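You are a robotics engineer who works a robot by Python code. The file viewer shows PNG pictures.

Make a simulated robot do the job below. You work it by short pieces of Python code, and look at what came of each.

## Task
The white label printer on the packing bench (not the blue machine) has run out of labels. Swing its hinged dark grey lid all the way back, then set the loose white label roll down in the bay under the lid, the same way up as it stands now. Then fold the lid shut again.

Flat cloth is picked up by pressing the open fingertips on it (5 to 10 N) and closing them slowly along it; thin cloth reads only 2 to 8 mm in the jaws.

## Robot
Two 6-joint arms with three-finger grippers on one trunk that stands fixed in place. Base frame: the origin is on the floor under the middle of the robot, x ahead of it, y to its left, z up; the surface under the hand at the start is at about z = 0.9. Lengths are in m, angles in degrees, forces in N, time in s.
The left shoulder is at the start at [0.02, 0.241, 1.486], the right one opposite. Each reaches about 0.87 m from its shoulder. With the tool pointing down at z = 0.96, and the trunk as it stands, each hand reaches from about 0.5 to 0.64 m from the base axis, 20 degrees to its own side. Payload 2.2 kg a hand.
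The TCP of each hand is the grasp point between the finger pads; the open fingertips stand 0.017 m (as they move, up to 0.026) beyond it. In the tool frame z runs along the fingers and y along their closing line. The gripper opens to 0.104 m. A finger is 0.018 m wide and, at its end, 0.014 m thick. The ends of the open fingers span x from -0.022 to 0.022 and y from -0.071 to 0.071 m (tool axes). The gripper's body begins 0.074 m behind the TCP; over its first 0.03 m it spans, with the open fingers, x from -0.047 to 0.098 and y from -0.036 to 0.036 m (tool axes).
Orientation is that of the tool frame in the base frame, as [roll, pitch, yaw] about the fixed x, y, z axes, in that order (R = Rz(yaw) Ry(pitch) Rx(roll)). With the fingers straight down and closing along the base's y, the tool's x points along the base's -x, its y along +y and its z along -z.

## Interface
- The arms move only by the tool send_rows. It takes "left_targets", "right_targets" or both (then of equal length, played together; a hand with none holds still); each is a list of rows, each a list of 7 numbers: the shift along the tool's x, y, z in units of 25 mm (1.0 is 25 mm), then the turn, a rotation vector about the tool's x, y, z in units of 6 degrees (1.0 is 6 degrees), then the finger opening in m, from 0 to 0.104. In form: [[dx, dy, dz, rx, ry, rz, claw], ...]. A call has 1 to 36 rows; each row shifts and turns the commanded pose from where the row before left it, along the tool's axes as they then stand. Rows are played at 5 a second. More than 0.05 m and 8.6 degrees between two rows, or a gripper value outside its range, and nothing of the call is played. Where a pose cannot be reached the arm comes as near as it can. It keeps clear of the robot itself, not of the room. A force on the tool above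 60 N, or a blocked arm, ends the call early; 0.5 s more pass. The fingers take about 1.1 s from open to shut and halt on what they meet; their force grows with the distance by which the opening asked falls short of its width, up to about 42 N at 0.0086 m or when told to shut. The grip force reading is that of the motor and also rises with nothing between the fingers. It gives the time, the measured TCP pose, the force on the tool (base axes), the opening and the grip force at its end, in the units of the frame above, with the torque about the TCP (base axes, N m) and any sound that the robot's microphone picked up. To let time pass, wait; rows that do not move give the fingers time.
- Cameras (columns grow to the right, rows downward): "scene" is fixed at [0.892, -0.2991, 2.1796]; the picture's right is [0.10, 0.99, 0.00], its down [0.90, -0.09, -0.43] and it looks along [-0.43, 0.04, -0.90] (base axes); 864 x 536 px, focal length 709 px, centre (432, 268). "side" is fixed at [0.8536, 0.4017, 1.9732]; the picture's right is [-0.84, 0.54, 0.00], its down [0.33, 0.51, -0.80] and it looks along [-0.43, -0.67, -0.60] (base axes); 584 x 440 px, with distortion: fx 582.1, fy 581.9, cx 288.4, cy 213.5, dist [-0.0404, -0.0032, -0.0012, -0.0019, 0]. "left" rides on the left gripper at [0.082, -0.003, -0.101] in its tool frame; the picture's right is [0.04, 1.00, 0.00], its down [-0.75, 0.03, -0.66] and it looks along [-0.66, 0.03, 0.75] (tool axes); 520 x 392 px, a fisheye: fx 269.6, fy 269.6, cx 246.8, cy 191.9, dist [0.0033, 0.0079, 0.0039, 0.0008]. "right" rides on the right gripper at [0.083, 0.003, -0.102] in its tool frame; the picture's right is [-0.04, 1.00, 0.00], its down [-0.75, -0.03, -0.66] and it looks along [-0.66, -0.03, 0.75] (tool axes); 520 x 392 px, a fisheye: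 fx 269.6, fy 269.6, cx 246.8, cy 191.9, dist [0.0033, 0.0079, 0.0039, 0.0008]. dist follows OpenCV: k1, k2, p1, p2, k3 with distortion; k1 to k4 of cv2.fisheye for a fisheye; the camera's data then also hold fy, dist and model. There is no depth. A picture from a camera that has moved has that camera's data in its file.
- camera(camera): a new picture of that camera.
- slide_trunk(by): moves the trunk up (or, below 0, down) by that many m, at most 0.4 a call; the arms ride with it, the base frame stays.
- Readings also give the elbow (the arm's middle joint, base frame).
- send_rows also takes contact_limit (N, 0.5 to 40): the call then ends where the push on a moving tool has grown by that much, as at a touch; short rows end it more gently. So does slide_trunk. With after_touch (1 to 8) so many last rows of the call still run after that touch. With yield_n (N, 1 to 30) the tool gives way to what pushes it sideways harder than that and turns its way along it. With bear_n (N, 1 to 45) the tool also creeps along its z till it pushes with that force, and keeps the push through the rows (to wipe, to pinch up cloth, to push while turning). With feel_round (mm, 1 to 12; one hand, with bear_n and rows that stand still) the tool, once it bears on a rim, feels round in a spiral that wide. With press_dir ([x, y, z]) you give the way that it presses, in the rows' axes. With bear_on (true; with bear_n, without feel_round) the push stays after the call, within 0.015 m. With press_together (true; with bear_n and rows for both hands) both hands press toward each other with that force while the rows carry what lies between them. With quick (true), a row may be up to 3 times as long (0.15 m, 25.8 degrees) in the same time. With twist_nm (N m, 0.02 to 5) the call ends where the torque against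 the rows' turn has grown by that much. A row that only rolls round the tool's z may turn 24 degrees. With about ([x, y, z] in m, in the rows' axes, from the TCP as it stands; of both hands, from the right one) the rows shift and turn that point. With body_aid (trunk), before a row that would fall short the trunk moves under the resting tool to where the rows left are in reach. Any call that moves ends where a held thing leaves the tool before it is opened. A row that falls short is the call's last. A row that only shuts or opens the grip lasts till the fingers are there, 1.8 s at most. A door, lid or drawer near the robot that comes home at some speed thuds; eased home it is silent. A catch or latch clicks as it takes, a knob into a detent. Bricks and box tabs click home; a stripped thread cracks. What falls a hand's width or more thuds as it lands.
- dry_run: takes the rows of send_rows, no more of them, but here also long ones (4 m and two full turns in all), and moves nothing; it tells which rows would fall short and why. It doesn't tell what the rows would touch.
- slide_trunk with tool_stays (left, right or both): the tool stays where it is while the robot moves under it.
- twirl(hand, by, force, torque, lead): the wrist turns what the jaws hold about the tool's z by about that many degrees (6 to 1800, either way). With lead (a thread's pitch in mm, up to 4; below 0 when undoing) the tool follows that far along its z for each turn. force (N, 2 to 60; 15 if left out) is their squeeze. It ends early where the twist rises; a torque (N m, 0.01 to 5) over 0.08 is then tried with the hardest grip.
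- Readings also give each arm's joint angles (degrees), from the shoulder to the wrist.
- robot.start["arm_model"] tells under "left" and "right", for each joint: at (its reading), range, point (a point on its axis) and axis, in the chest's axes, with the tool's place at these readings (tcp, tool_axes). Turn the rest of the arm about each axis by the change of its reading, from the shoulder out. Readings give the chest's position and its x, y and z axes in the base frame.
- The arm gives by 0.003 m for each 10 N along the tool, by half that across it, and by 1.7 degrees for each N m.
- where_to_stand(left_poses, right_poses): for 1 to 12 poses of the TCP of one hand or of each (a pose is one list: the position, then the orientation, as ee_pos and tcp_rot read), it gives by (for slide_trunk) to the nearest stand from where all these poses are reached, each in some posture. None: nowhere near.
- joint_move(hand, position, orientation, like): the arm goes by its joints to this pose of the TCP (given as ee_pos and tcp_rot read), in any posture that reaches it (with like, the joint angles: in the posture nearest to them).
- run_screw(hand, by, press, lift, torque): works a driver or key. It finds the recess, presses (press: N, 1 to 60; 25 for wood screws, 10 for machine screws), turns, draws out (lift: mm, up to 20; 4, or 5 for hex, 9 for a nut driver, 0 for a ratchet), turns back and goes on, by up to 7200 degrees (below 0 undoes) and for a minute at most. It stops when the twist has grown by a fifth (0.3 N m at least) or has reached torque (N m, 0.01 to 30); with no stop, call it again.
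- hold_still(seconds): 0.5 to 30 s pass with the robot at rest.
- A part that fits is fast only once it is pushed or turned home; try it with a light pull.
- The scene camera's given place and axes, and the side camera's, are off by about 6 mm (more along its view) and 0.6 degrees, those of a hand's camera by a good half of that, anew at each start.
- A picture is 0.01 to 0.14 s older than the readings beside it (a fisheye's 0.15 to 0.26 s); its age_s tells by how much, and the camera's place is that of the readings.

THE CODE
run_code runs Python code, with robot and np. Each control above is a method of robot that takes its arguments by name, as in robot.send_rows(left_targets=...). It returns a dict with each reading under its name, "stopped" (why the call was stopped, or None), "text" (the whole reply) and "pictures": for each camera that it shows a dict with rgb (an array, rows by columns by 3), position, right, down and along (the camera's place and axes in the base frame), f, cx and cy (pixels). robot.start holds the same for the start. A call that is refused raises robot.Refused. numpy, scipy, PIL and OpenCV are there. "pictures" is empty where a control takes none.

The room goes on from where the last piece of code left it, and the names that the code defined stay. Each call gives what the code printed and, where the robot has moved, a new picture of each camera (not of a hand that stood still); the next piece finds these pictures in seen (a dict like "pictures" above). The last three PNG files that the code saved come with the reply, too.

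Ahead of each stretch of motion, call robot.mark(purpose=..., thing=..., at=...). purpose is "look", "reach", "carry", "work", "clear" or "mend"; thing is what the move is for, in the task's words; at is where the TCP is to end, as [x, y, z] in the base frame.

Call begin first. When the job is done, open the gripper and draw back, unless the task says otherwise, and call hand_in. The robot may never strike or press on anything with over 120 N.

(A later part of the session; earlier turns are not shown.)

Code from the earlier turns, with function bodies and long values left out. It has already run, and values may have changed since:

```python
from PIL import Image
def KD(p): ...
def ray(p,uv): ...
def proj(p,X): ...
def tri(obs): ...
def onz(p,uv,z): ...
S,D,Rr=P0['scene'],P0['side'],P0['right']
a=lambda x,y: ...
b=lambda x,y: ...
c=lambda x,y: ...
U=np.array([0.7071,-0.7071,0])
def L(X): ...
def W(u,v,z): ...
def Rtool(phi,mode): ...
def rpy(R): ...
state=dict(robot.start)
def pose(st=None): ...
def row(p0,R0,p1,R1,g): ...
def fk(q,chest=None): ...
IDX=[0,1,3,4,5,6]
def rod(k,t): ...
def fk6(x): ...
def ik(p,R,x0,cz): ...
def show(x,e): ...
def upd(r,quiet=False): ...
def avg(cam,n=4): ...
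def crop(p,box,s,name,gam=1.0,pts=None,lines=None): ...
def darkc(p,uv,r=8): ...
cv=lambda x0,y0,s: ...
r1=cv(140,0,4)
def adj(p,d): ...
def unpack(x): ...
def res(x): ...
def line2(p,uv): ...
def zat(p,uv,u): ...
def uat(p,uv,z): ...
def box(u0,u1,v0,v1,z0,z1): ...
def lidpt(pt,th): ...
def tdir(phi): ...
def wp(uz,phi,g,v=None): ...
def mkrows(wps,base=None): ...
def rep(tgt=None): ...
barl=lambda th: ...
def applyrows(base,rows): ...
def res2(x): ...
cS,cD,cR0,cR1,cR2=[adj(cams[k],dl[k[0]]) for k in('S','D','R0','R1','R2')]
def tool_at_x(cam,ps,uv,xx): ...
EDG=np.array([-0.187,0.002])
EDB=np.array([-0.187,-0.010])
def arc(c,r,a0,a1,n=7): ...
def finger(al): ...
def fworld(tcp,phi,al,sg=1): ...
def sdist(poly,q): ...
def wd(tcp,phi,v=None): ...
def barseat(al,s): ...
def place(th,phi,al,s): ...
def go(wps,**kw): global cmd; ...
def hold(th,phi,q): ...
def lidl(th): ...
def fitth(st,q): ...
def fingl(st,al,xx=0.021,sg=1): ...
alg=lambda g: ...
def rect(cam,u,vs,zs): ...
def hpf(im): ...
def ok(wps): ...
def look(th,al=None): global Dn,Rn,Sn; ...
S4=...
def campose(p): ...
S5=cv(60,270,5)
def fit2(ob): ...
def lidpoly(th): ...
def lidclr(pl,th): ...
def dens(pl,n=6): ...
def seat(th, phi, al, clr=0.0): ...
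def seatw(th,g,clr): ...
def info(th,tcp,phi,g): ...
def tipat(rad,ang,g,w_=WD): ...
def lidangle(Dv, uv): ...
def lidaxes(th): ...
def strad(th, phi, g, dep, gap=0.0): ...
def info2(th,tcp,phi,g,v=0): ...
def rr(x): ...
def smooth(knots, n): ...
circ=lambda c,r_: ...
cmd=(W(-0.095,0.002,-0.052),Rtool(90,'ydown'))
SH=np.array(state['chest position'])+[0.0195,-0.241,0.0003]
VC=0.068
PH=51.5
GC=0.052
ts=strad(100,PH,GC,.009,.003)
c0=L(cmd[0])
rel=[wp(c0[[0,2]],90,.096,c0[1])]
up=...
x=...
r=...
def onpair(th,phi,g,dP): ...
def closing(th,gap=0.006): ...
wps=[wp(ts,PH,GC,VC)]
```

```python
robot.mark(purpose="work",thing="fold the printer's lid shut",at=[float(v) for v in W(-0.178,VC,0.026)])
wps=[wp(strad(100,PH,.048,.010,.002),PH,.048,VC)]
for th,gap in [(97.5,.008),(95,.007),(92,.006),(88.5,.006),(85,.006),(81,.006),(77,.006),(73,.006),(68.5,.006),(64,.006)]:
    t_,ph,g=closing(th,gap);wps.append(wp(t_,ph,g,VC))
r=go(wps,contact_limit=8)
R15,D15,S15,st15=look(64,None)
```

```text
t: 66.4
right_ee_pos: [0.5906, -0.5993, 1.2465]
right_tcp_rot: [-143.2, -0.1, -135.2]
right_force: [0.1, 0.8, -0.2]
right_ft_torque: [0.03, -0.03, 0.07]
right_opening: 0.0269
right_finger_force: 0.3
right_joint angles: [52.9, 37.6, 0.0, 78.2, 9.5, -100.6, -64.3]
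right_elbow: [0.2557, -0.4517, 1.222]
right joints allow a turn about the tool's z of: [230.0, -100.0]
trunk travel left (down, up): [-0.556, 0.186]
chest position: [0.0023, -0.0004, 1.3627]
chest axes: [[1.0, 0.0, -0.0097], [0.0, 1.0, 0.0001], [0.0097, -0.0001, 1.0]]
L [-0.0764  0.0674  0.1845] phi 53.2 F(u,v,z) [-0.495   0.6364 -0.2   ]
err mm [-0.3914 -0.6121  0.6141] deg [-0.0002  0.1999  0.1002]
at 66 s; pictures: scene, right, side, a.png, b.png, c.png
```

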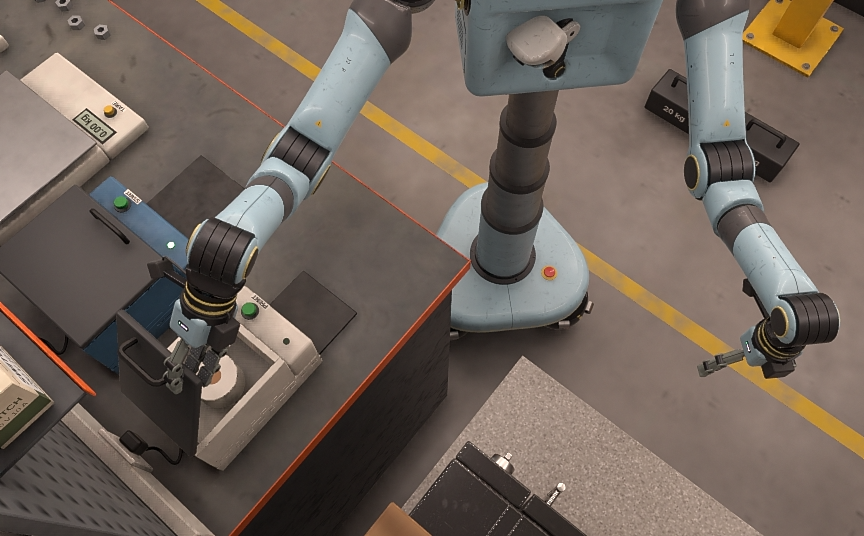

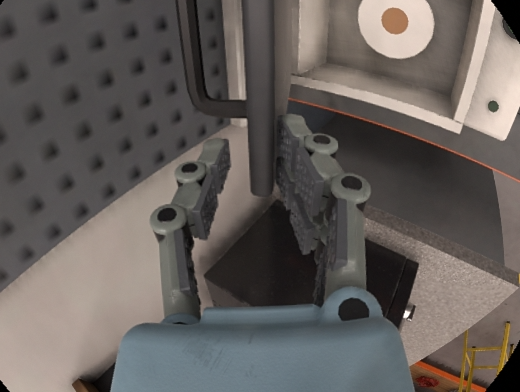

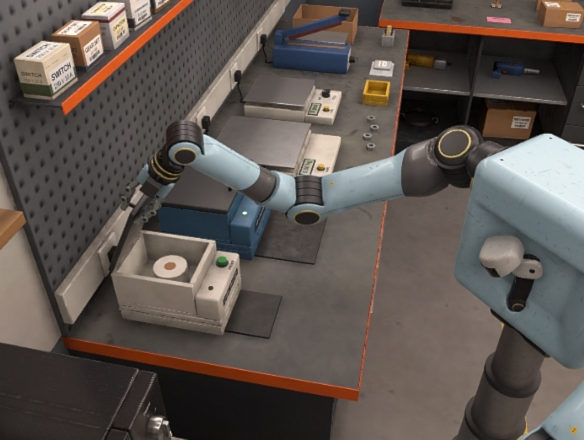

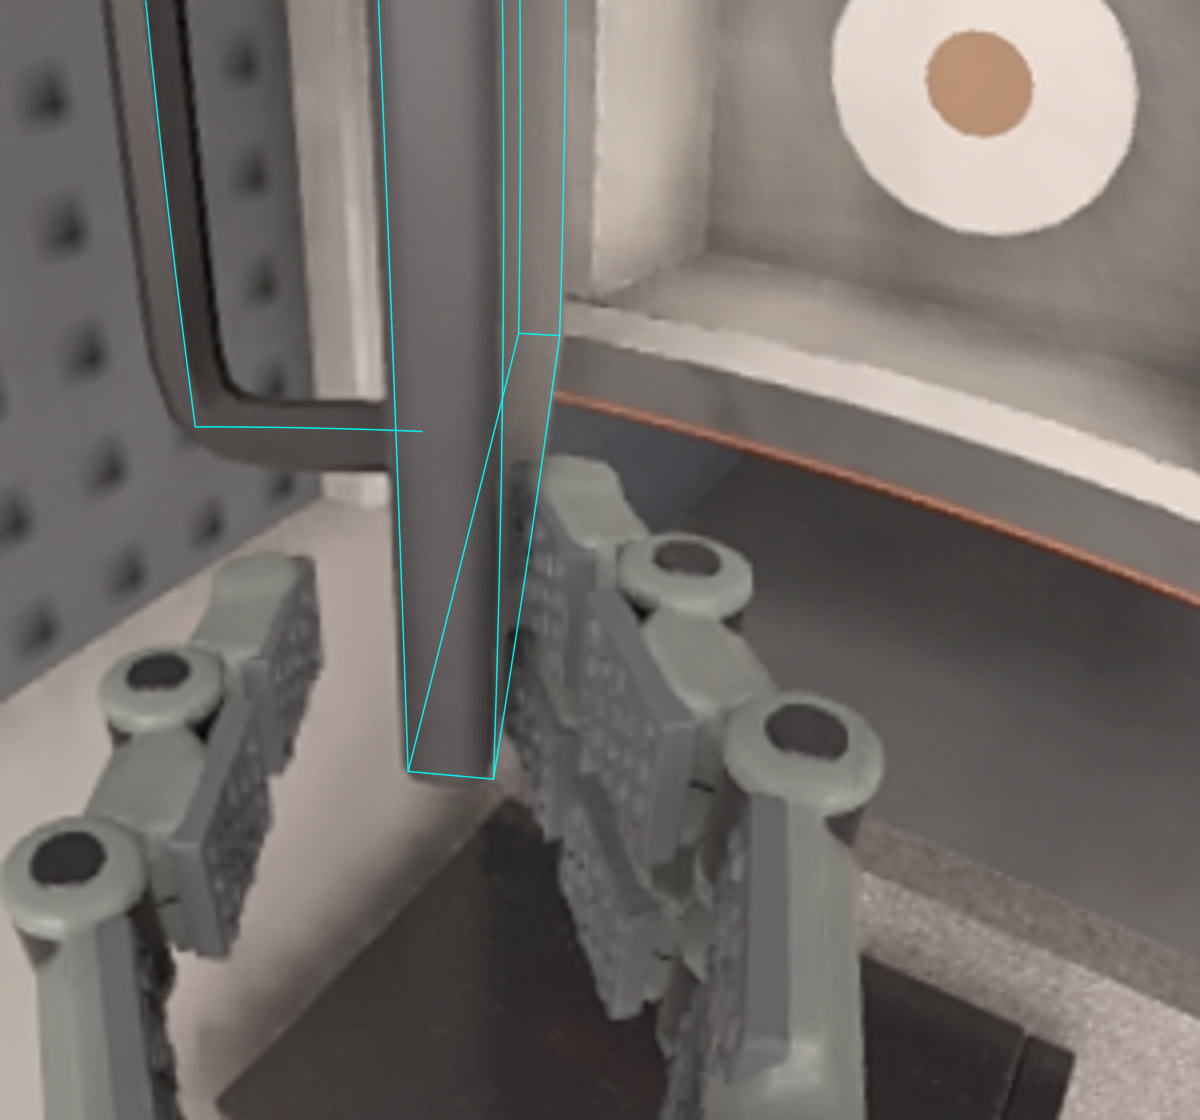

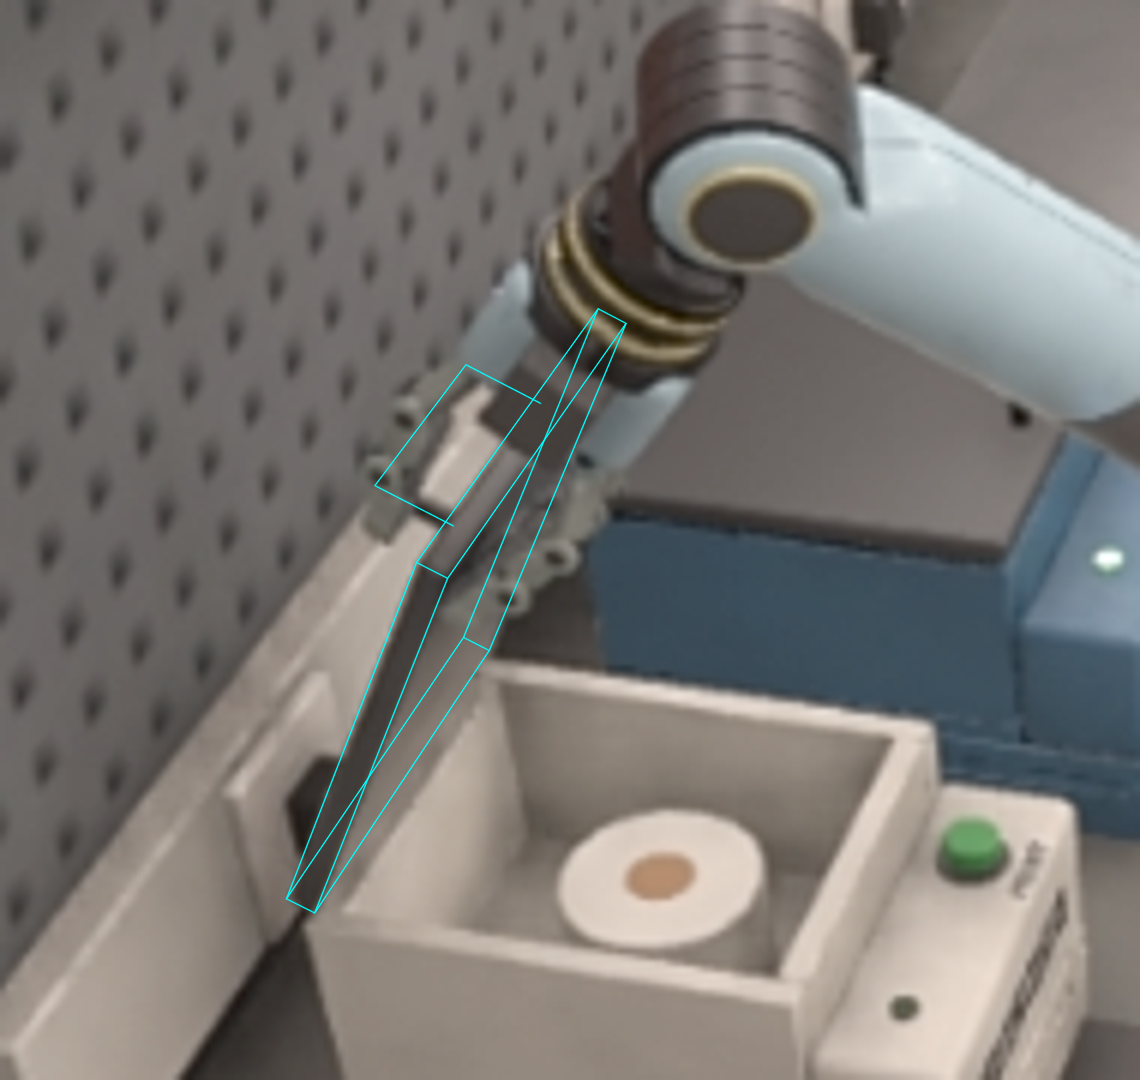

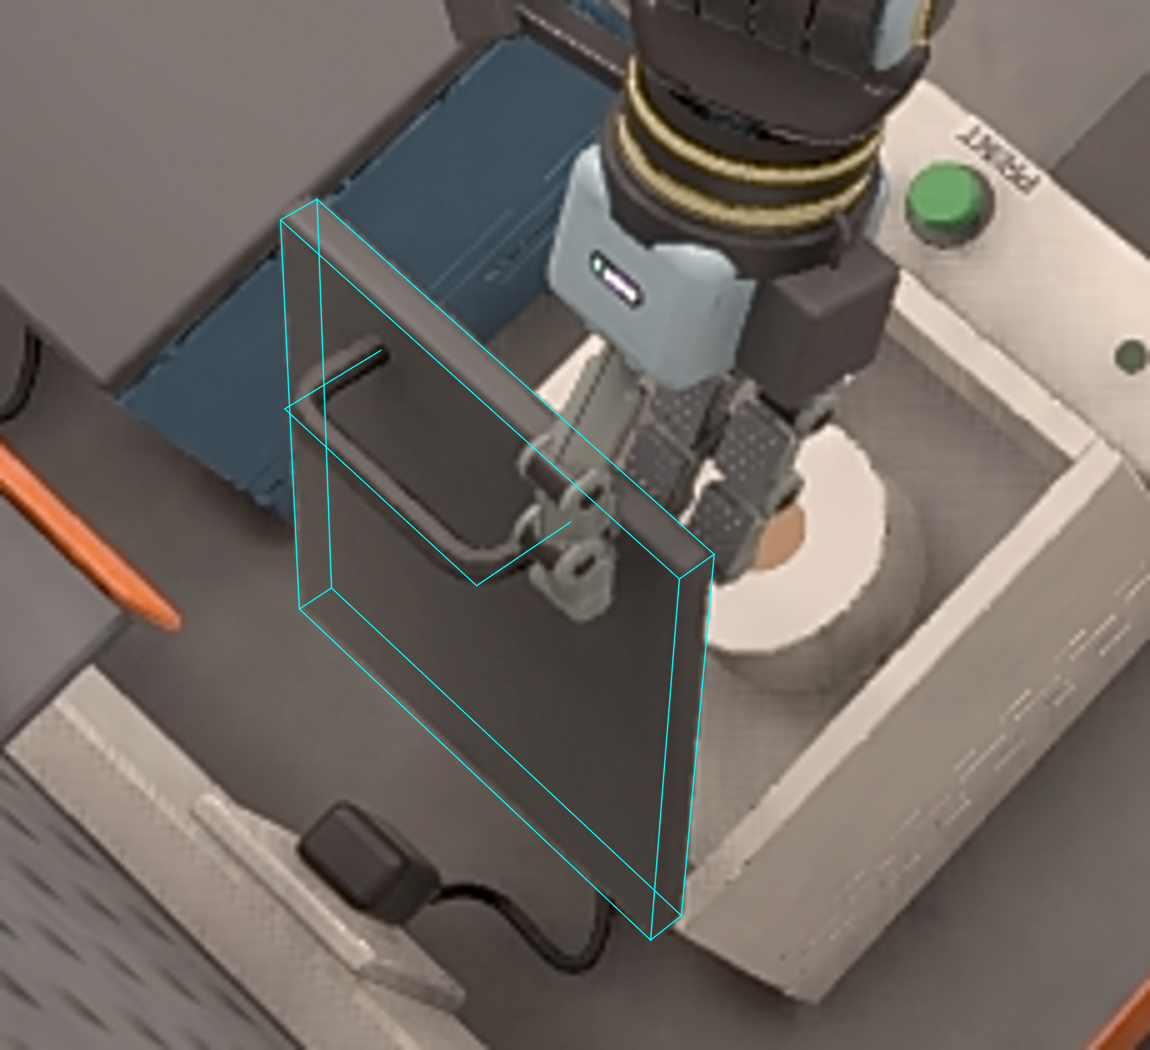

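```python
wps=[]
for th in [62,58.5,54,49,44,39,34,29,24.5,20.5,17,14,12,11]:
    t_,ph,g=closing(th,np.interp(th,[15,60],[.012,.006]));wps.append(wp(t_,ph,g,VC))
r=go(wps)
R16,D16,S16,st16=look(11,None)
rimb=box(-0.187,0.010,-0.0795,0.0865,-0.042,-0.011)
crop(R16,(170,0,420,250),4,'a.png',0.7,lines=lidl(11)+rimb)
crop(D16,(150,215,250,315),10,'b.png',0.7)
crop(R16,(170,0,420,250),4,'c.png',0.7)
print(fworld(t_,ph,alg(g))[:5])
```

```text
t: 69.5
right_ee_pos: [0.5265, -0.5348, 1.1143]
right_tcp_rot: [-147.8, 0.3, -135.2]
right_force: [-3.3, 2.9, -0.1]
right_ft_torque: [0.03, 0.05, 0.09]
right_opening: 0.0503
right_finger_force: 1.6
right_joint angles: [26.8, 40.4, 0.0, 98.0, 18.6, -99.6, -47.7]
right_elbow: [0.1653, -0.4627, 1.1437]
right joints allow a turn about the tool's z of: [220.0, -120.0]
trunk travel left (down, up): [-0.556, 0.186]
chest position: [0.0021, -0.0001, 1.364]
chest axes: [[1.0, 0.0001, -0.0093], [-0.0001, 1.0, -0.0004], [0.0093, 0.0004, 1.0]]
L [-0.1674  0.0677  0.0523] phi 57.8 F(u,v,z) [-4.384  -0.2828 -0.1   ]
err mm [-0.0124 -0.3292  1.0316] deg [ 0.0505 -0.1474  0.329 ]
[[-0.175   0.0159]
 [-0.1778  0.013 ]
 [-0.1812  0.0109]
 [-0.1848  0.0103]
 [-0.1882  0.0121]]
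at 70 s; pictures: scene, right, side, a.png, b.png, c.png
```

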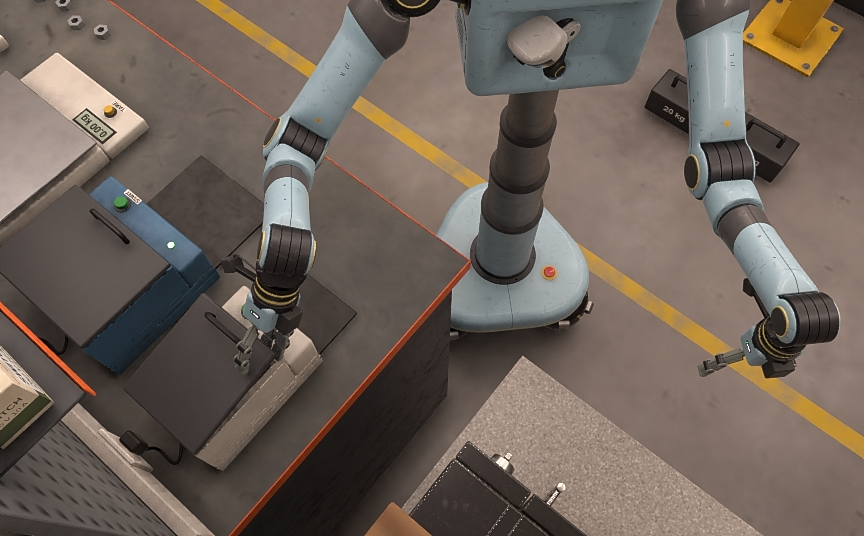

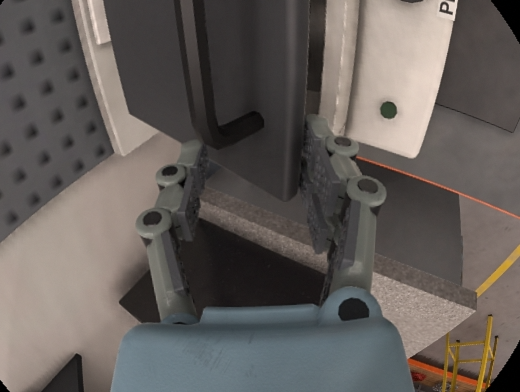

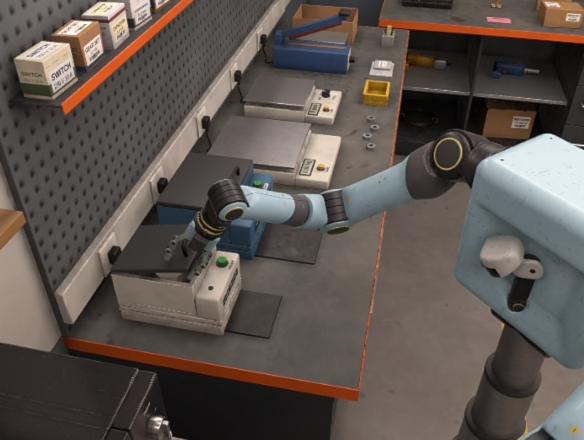

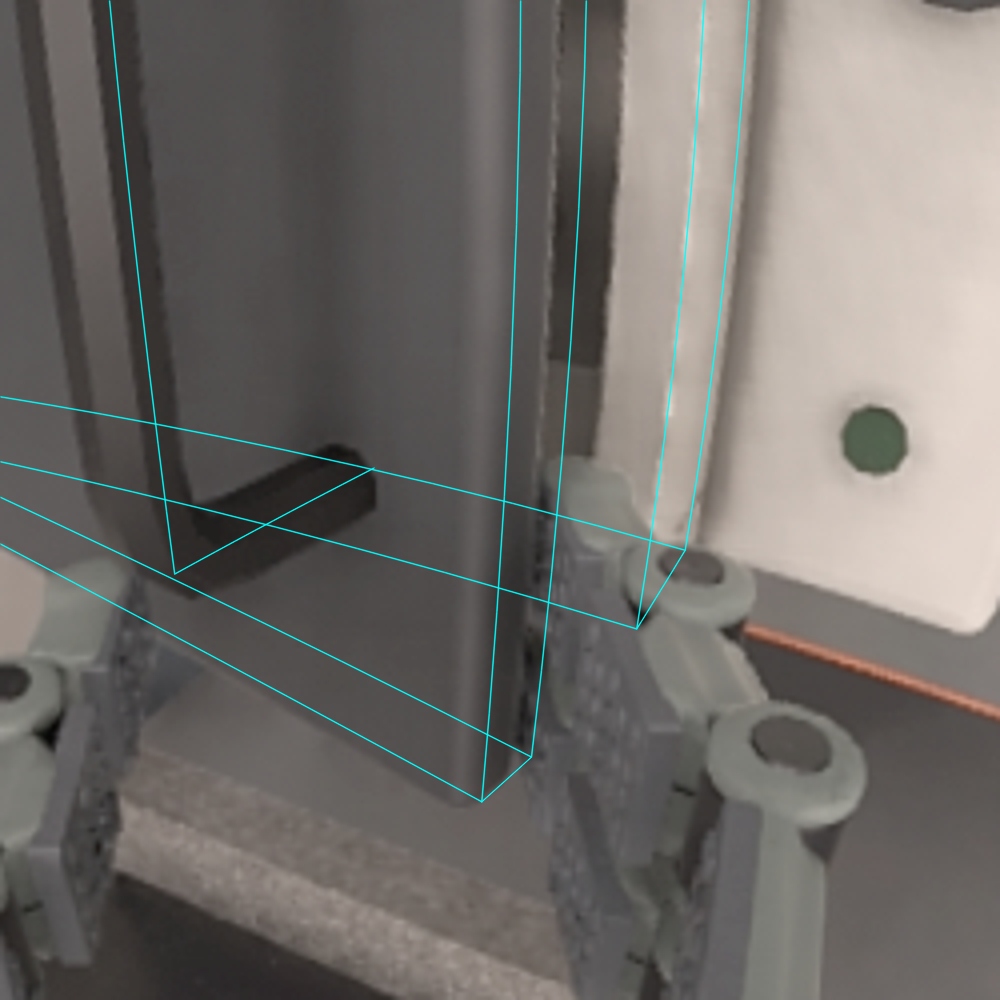

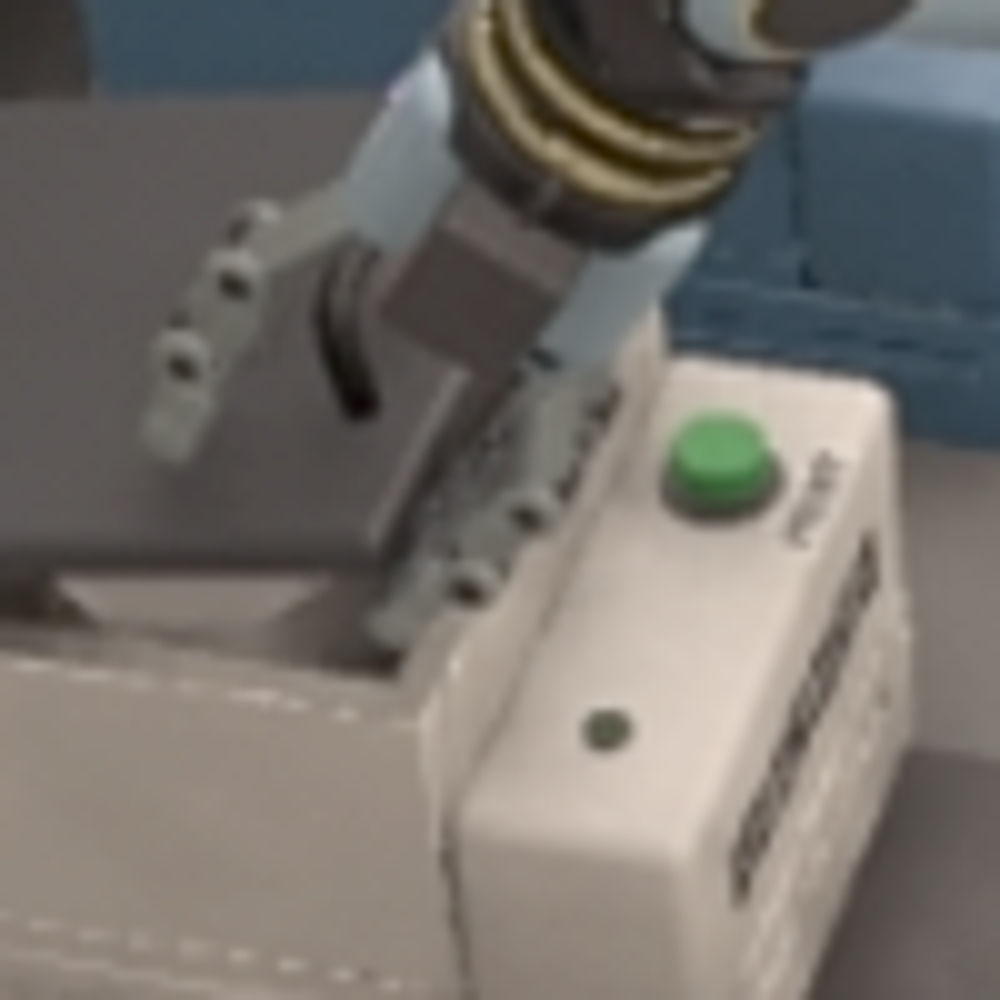

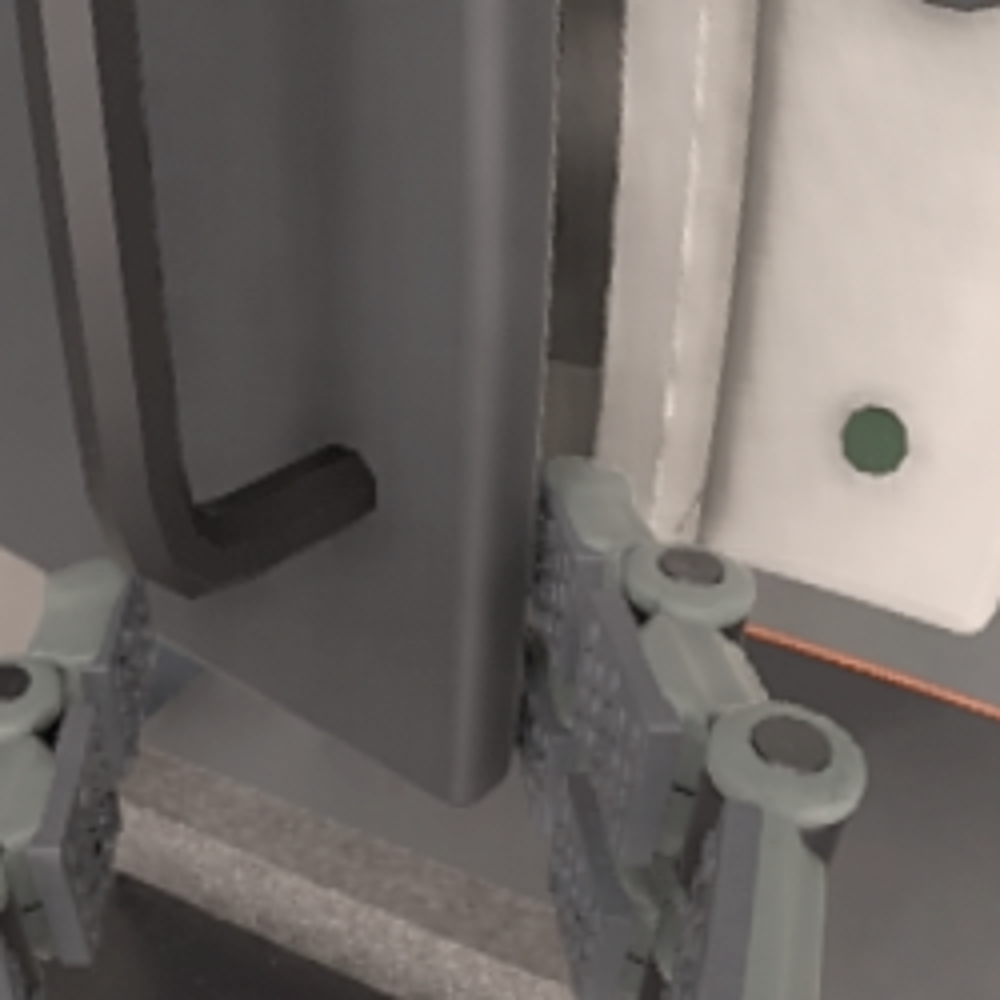

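```python
cw=L(tri([(S4,S5(1120,453)),(D16,cv(150,215,10)(420,720))])[0]);print('wall corner',cw)
print(fit2([(R16,cv(170,0,4)(681,300),1),(S4,S5(1120,453),.7),(D16,cv(150,215,10)(420,720),.7),(cR1,r1(660,400),.7)]))
CW=np.array([-0.187,-0.0115]);wallp=np.array([CW,[-0.175,CW[1]],[-0.175,-0.042],[CW[0],-0.042]])
def wallclr(pl): return min(sdist(pl,CW),min(sdist(wallp,q) for q in pl))
def atP(P,ph,g): return np.array(P)-fworld(np.zeros(2),ph,alg(g))[0]
path=[((-0.1765,0.012),59,.054),((-0.178,0.007),60,.058),((-0.179,0.0025),61,.062),((-0.180,-0.001),62,.066)]
for u in(-0.1815,-0.183,-0.1845,-0.186,-0.187,-0.188,-0.189,-0.190,-0.192):
    z=next((z for z in np.arange(0,-0.0125,-0.0001) if wallclr(fworld(atP((u,z),62,.066),62,alg(.066)))<0.0005),-0.0125);path.append(((u,z),62,.066))
wps=[]
for P,ph,g in path:
    t_=atP(P,ph,g);lo=fworld(t_,ph,alg(g));th=next((t for t in np.arange(12,0,-.05) if lidclr(lo,t)<0),0)
    print(np.array(P),'lid',round(th,1),'wall',round(wallclr(lo)*1000,1),'thumb',round(lidclr(fworld(t_,ph,alg(g),-1),th)*1000,1),'low',lo[:,1].min().round(4));wps.append(wp(t_,ph,g,VC))
ok(wps)
```

```text
wall corner [-0.1869  0.0867 -0.0126]
(array([-0.1872, -0.0118]), array([-0.0002,  0.0002, -0.0003,  0.0004]))
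[-0.1765  0.012 ] lid 9.8 wall 18.3 thumb 13.4 low 0.0068
[-0.178  0.007] lid 8.3 wall 13.8 thumb 14.0 low 0.0022
[-0.179   0.0025] lid 7.0 wall 9.7 thumb 14.6 low -0.0019
[-0.18  -0.001] lid 6.0 wall 6.6 thumb 15.7 low -0.0049
[-0.1815 -0.0076] lid 3.6 wall 0.5 thumb 14.6 low -0.0115
[-0.183  -0.0083] lid 2.6 wall 0.4 thumb 16.2 low -0.0122
[-0.1845 -0.009 ] lid 1.6 wall 0.5 thumb 17.8 low -0.0129
[-0.186  -0.0102] lid 0.5 wall 0.4 thumb 19.3 low -0.0141
[-0.187  -0.0109] lid 0 wall 0.5 thumb 19.8 low -0.0148
[-0.188  -0.0125] lid 0 wall 1.0 thumb 18.2 low -0.0164
[-0.189  -0.0125] lid 0 wall 2.0 thumb 18.2 low -0.0164
[-0.19   -0.0125] lid 0 wall 3.0 thumb 18.2 low -0.0164
[-0.192  -0.0125] lid 0 wall 5.0 thumb 18.2 low -0.0164
every row is in reach
at 70 s; pictures: scene, side
```

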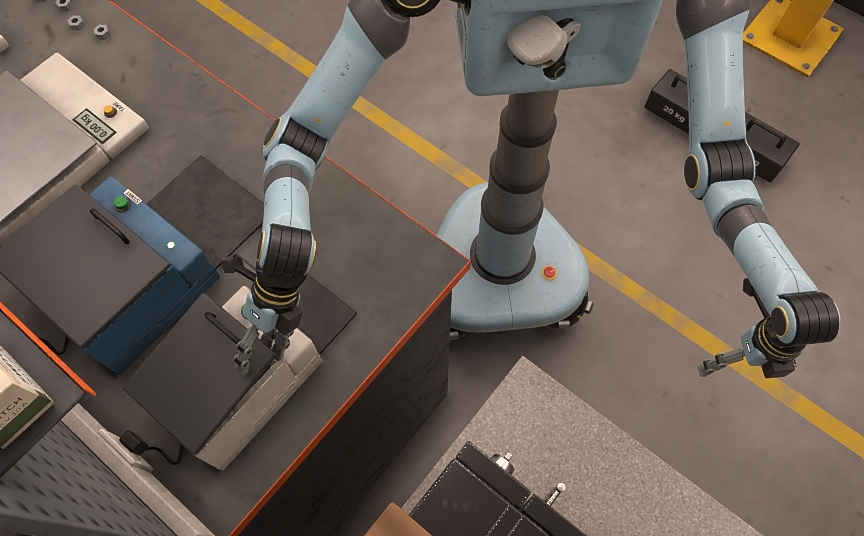

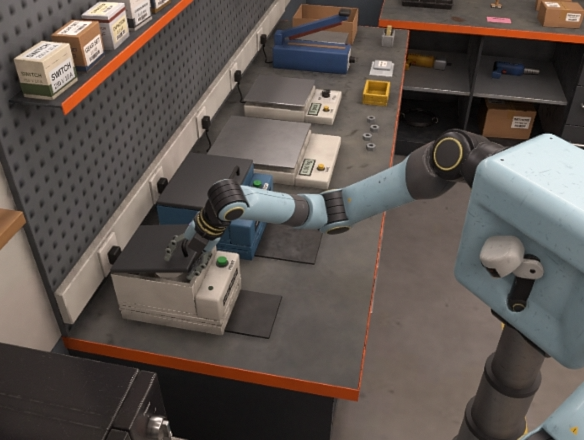

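```python
wps.insert(4,wp(atP((-0.1808,-0.005),62,.066),62,.066,VC))
wps.append(wp(atP((-0.194,-0.012),62,.066),62,.066,VC))
r=go(wps,contact_limit=12)
R17,D17,S17,st17=look(0,None)
crop(R17,(130,0,430,250),4,'a.png',0.7)
crop(D17,(100,215,250,345),7,'b.png',0.7)
crop(S17,(110,280,330,480),5,'c.png',0.7,lines=lidl(0))
```

```text
t: 72.9
right_ee_pos: [0.5215, -0.528, 1.0888]
right_tcp_rot: [-151.8, 0.1, -135.1]
right_force: [0.0, 0.4, 0.5]
right_ft_torque: [-0.01, 0.03, 0.02]
right_opening: 0.0656
right_finger_force: 0.1
right_joint angles: [26.2, 39.4, 0.0, 95.6, 20.2, -99.9, -48.2]
right_elbow: [0.1664, -0.4594, 1.1411]
right joints allow a turn about the tool's z of: [220.0, -120.0]
trunk travel left (down, up): [-0.556, 0.186]
chest position: [0.0033, -0.0007, 1.3634]
chest axes: [[1.0, 0.0, -0.0097], [0.0, 1.0, 0.0001], [0.0097, -0.0001, 1.0]]
L [-0.1757  0.0689  0.0268] phi 61.8 F(u,v,z) [-0.2828  0.2828  0.5   ]
err mm [-0.6898  0.9436  0.3551] deg [ 0.2001 -0.0411  0.1353]
at 73 s; pictures: scene, right, side, a.png, b.png, c.png
```

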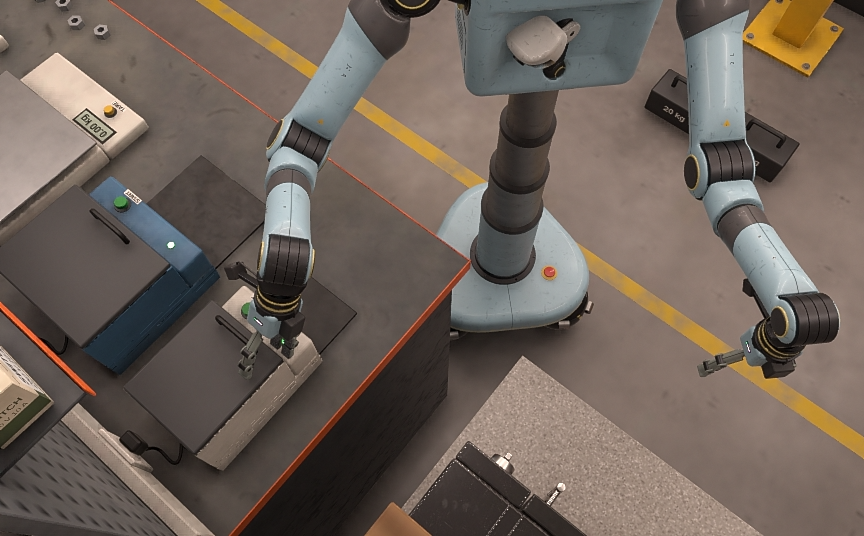

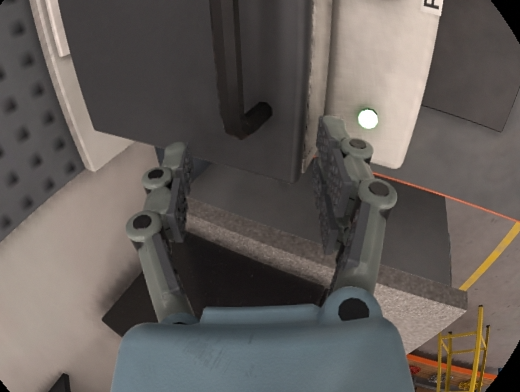

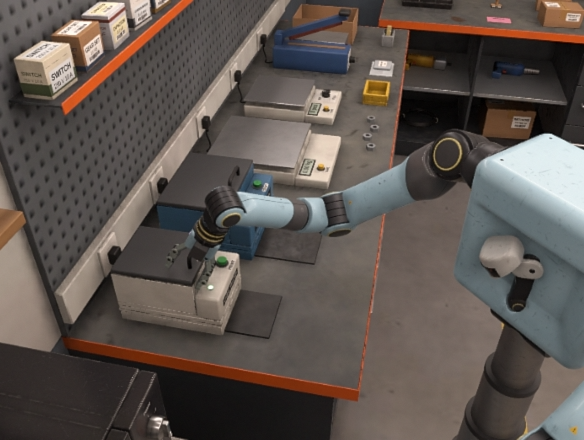

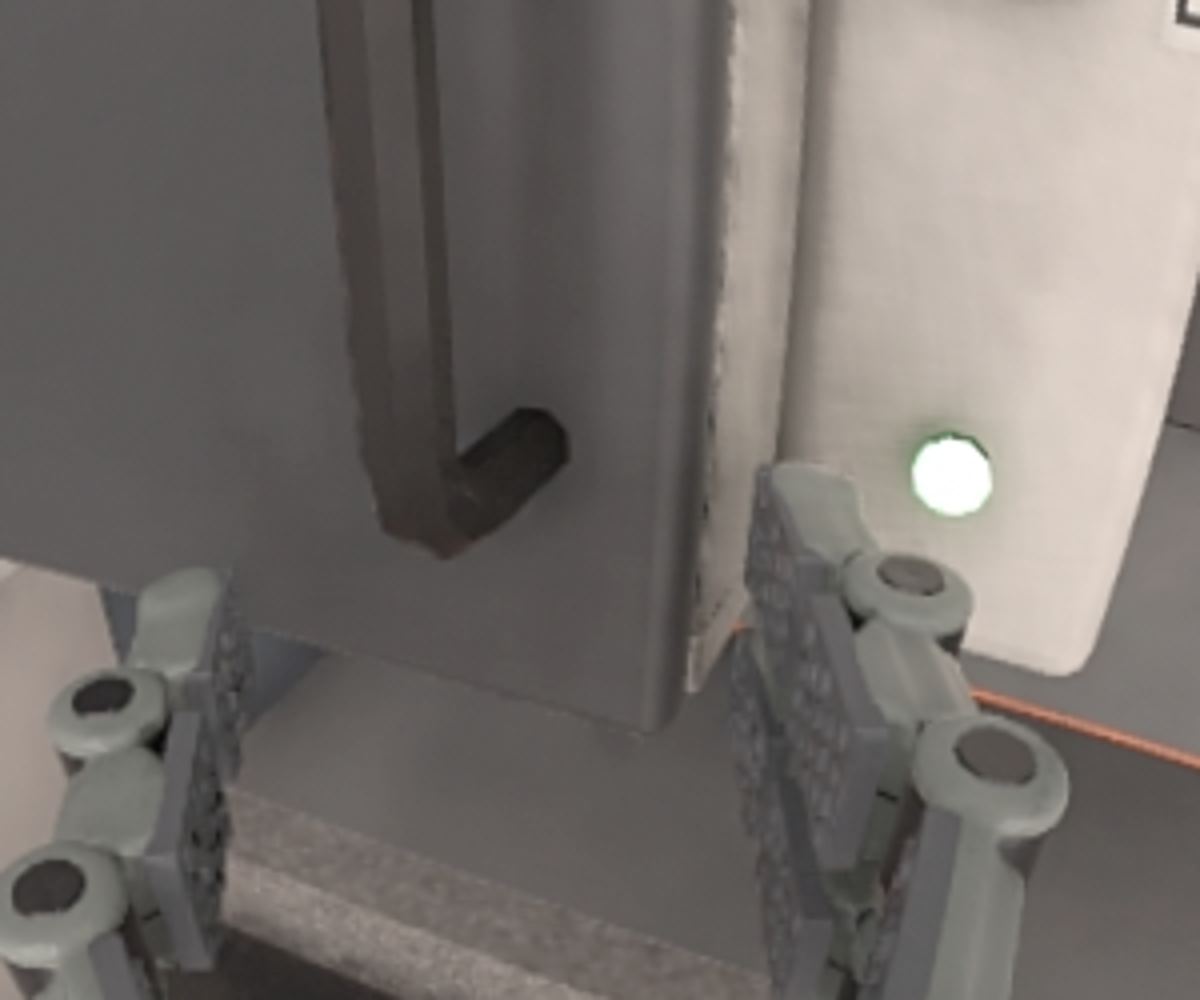

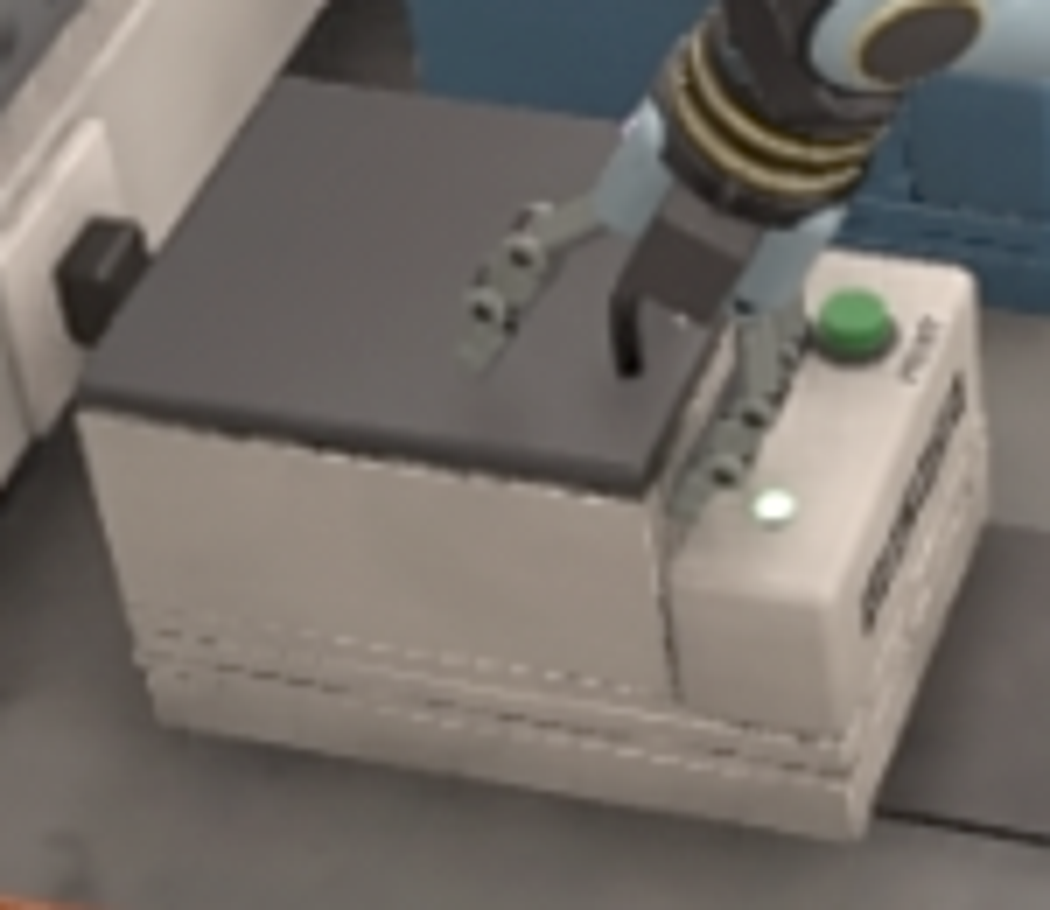

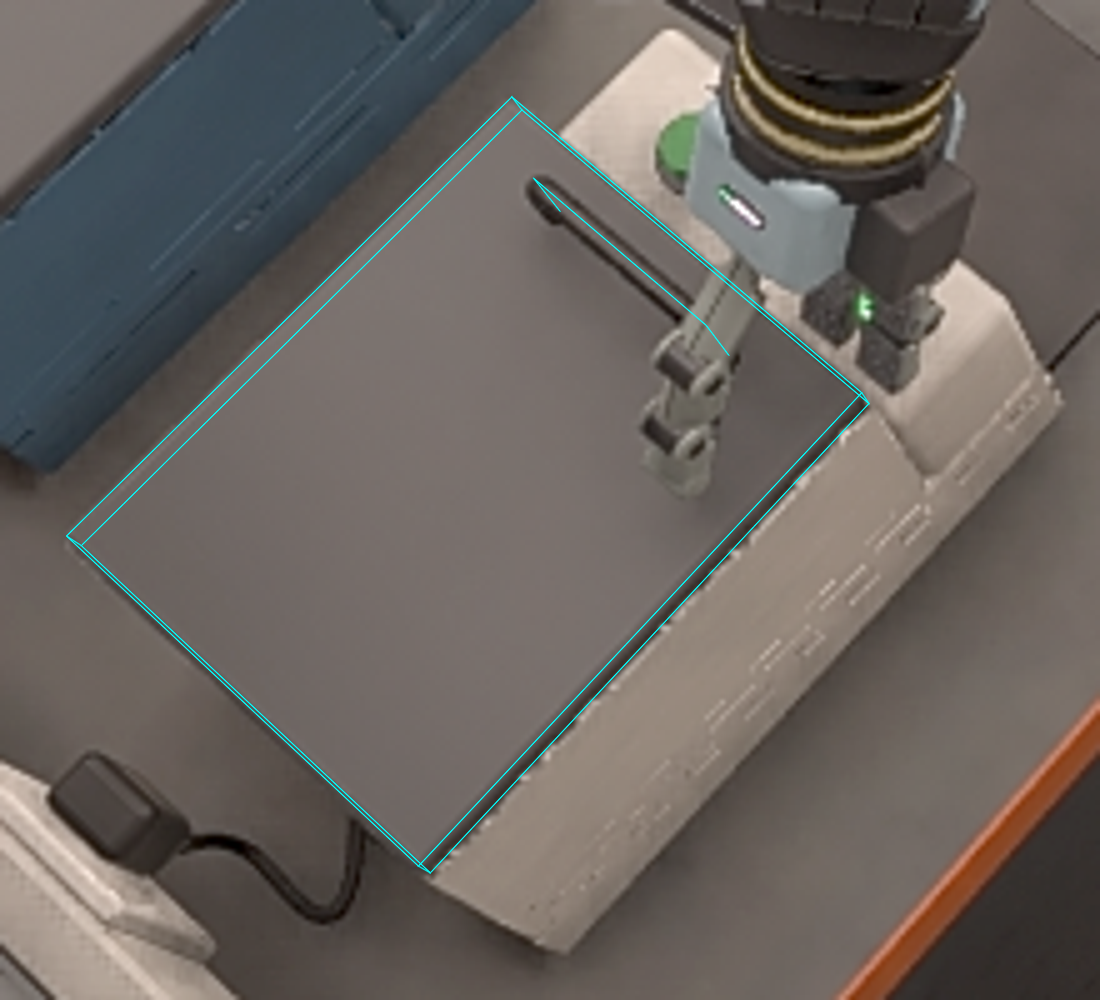

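```python
c0=L(cmd[0])
wps=smooth([[*c0,62,.066],[c0[0]-.018,VC,c0[2]+.03,59,.07],[-0.28,VC,0.135,46,.104]],9)
if ok(wps):
    robot.mark(purpose="clear",thing="label printer with its lid shut",at=[float(v) for v in wps[-1][0]])
    r=go(wps)
    Se=avg('scene');De=avg('side')
    Image.fromarray(np.concatenate([S['rgb'][180:490,0:420],Se['rgb'][180:490,0:420]],1)).resize((1680,620)).save('a.png')
    Image.fromarray(np.concatenate([D['rgb'][210:345,100:290],De['rgb'][210:345,100:290]],1)).resize((1520,540),Image.BICUBIC).save('b.png')
```

```text
right hand would fall short: row 9 (row 9: joint 5 at its end (1 is at the shoulder); short by 0.007 m and 1.0 degrees; another posture of the arm reaches the last pose; with body_aid the robot looks for a place from which the rows are in reach)
at 73 s; pictures: scene, side
```

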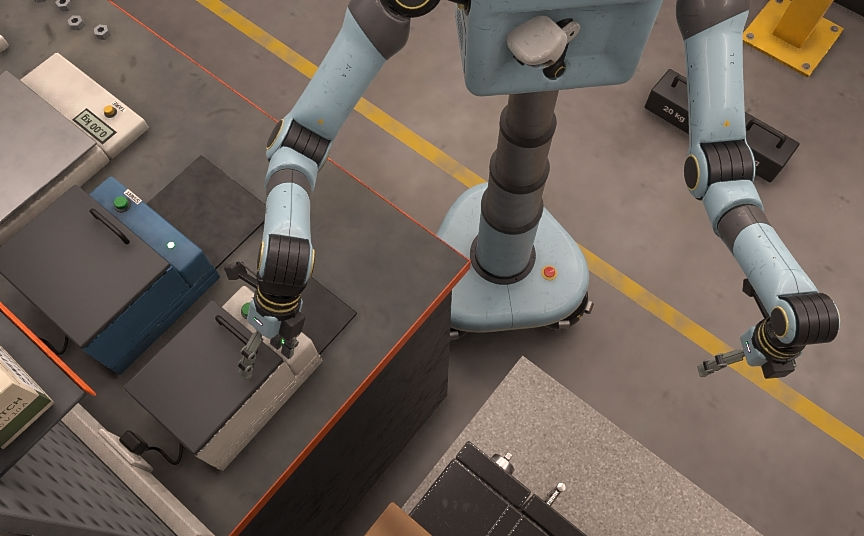

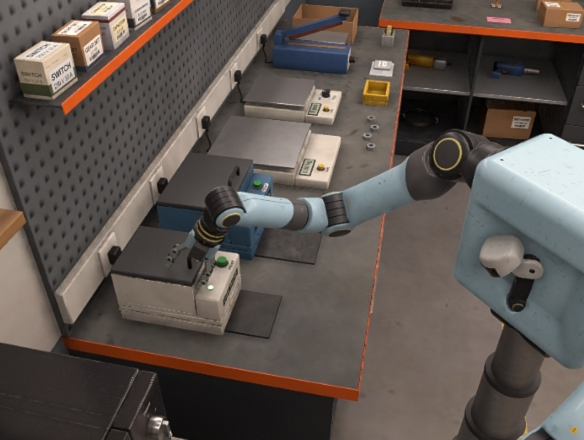

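```python
wps=smooth([[*c0,62,.066],[c0[0]-.016,VC,c0[2]+.03,57,.07],[-0.26,VC,0.145,35,.104]],9)
if ok(wps):
    robot.mark(purpose="clear",thing="label printer with its lid shut",at=[float(v) for v in wps[-1][0]])
    r=go(wps)
    Se=avg('scene');De=avg('side')
    Image.fromarray(np.concatenate([S['rgb'][180:490,0:420],Se['rgb'][180:490,0:420]],1)).resize((1680,620)).save('a.png')
    Image.fromarray(np.concatenate([D['rgb'][210:345,100:290],De['rgb'][210:345,100:290]],1)).resize((1520,540),Image.BICUBIC).save('b.png')
```

```text
every row is in reach
t: 75.0
right_ee_pos: [0.4614, -0.4698, 1.2077]
right_tcp_rot: [-125.1, -0.2, -135.4]
right_force: [0.1, 0.4, 0.6]
right_ft_torque: [0.0, -0.01, 0.0]
right_opening: 0.1019
right_finger_force: 0.0
right_joint angles: [17.8, 39.3, 0.0, 129.8, 0.3, -107.7, -42.7]
right_elbow: [0.1299, -0.4567, 1.1154]
right joints allow a turn about the tool's z of: [210.0, -130.0]
trunk travel left (down, up): [-0.556, 0.186]
chest position: [0.0033, -0.0008, 1.3634]
chest axes: [[1.0, 0.0, -0.0097], [0.0, 1.0, 0.0001], [0.0097, -0.0001, 1.0]]
L [-0.2594  0.0676  0.1457] phi 35.1 F(u,v,z) [-0.2121  0.3535  0.6   ]
err mm [ 0.6307 -0.3999  0.7   ] deg [-0.1007  0.4423  0.066 ]
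at 75 s; pictures: scene, right, side, a.png, b.png
```

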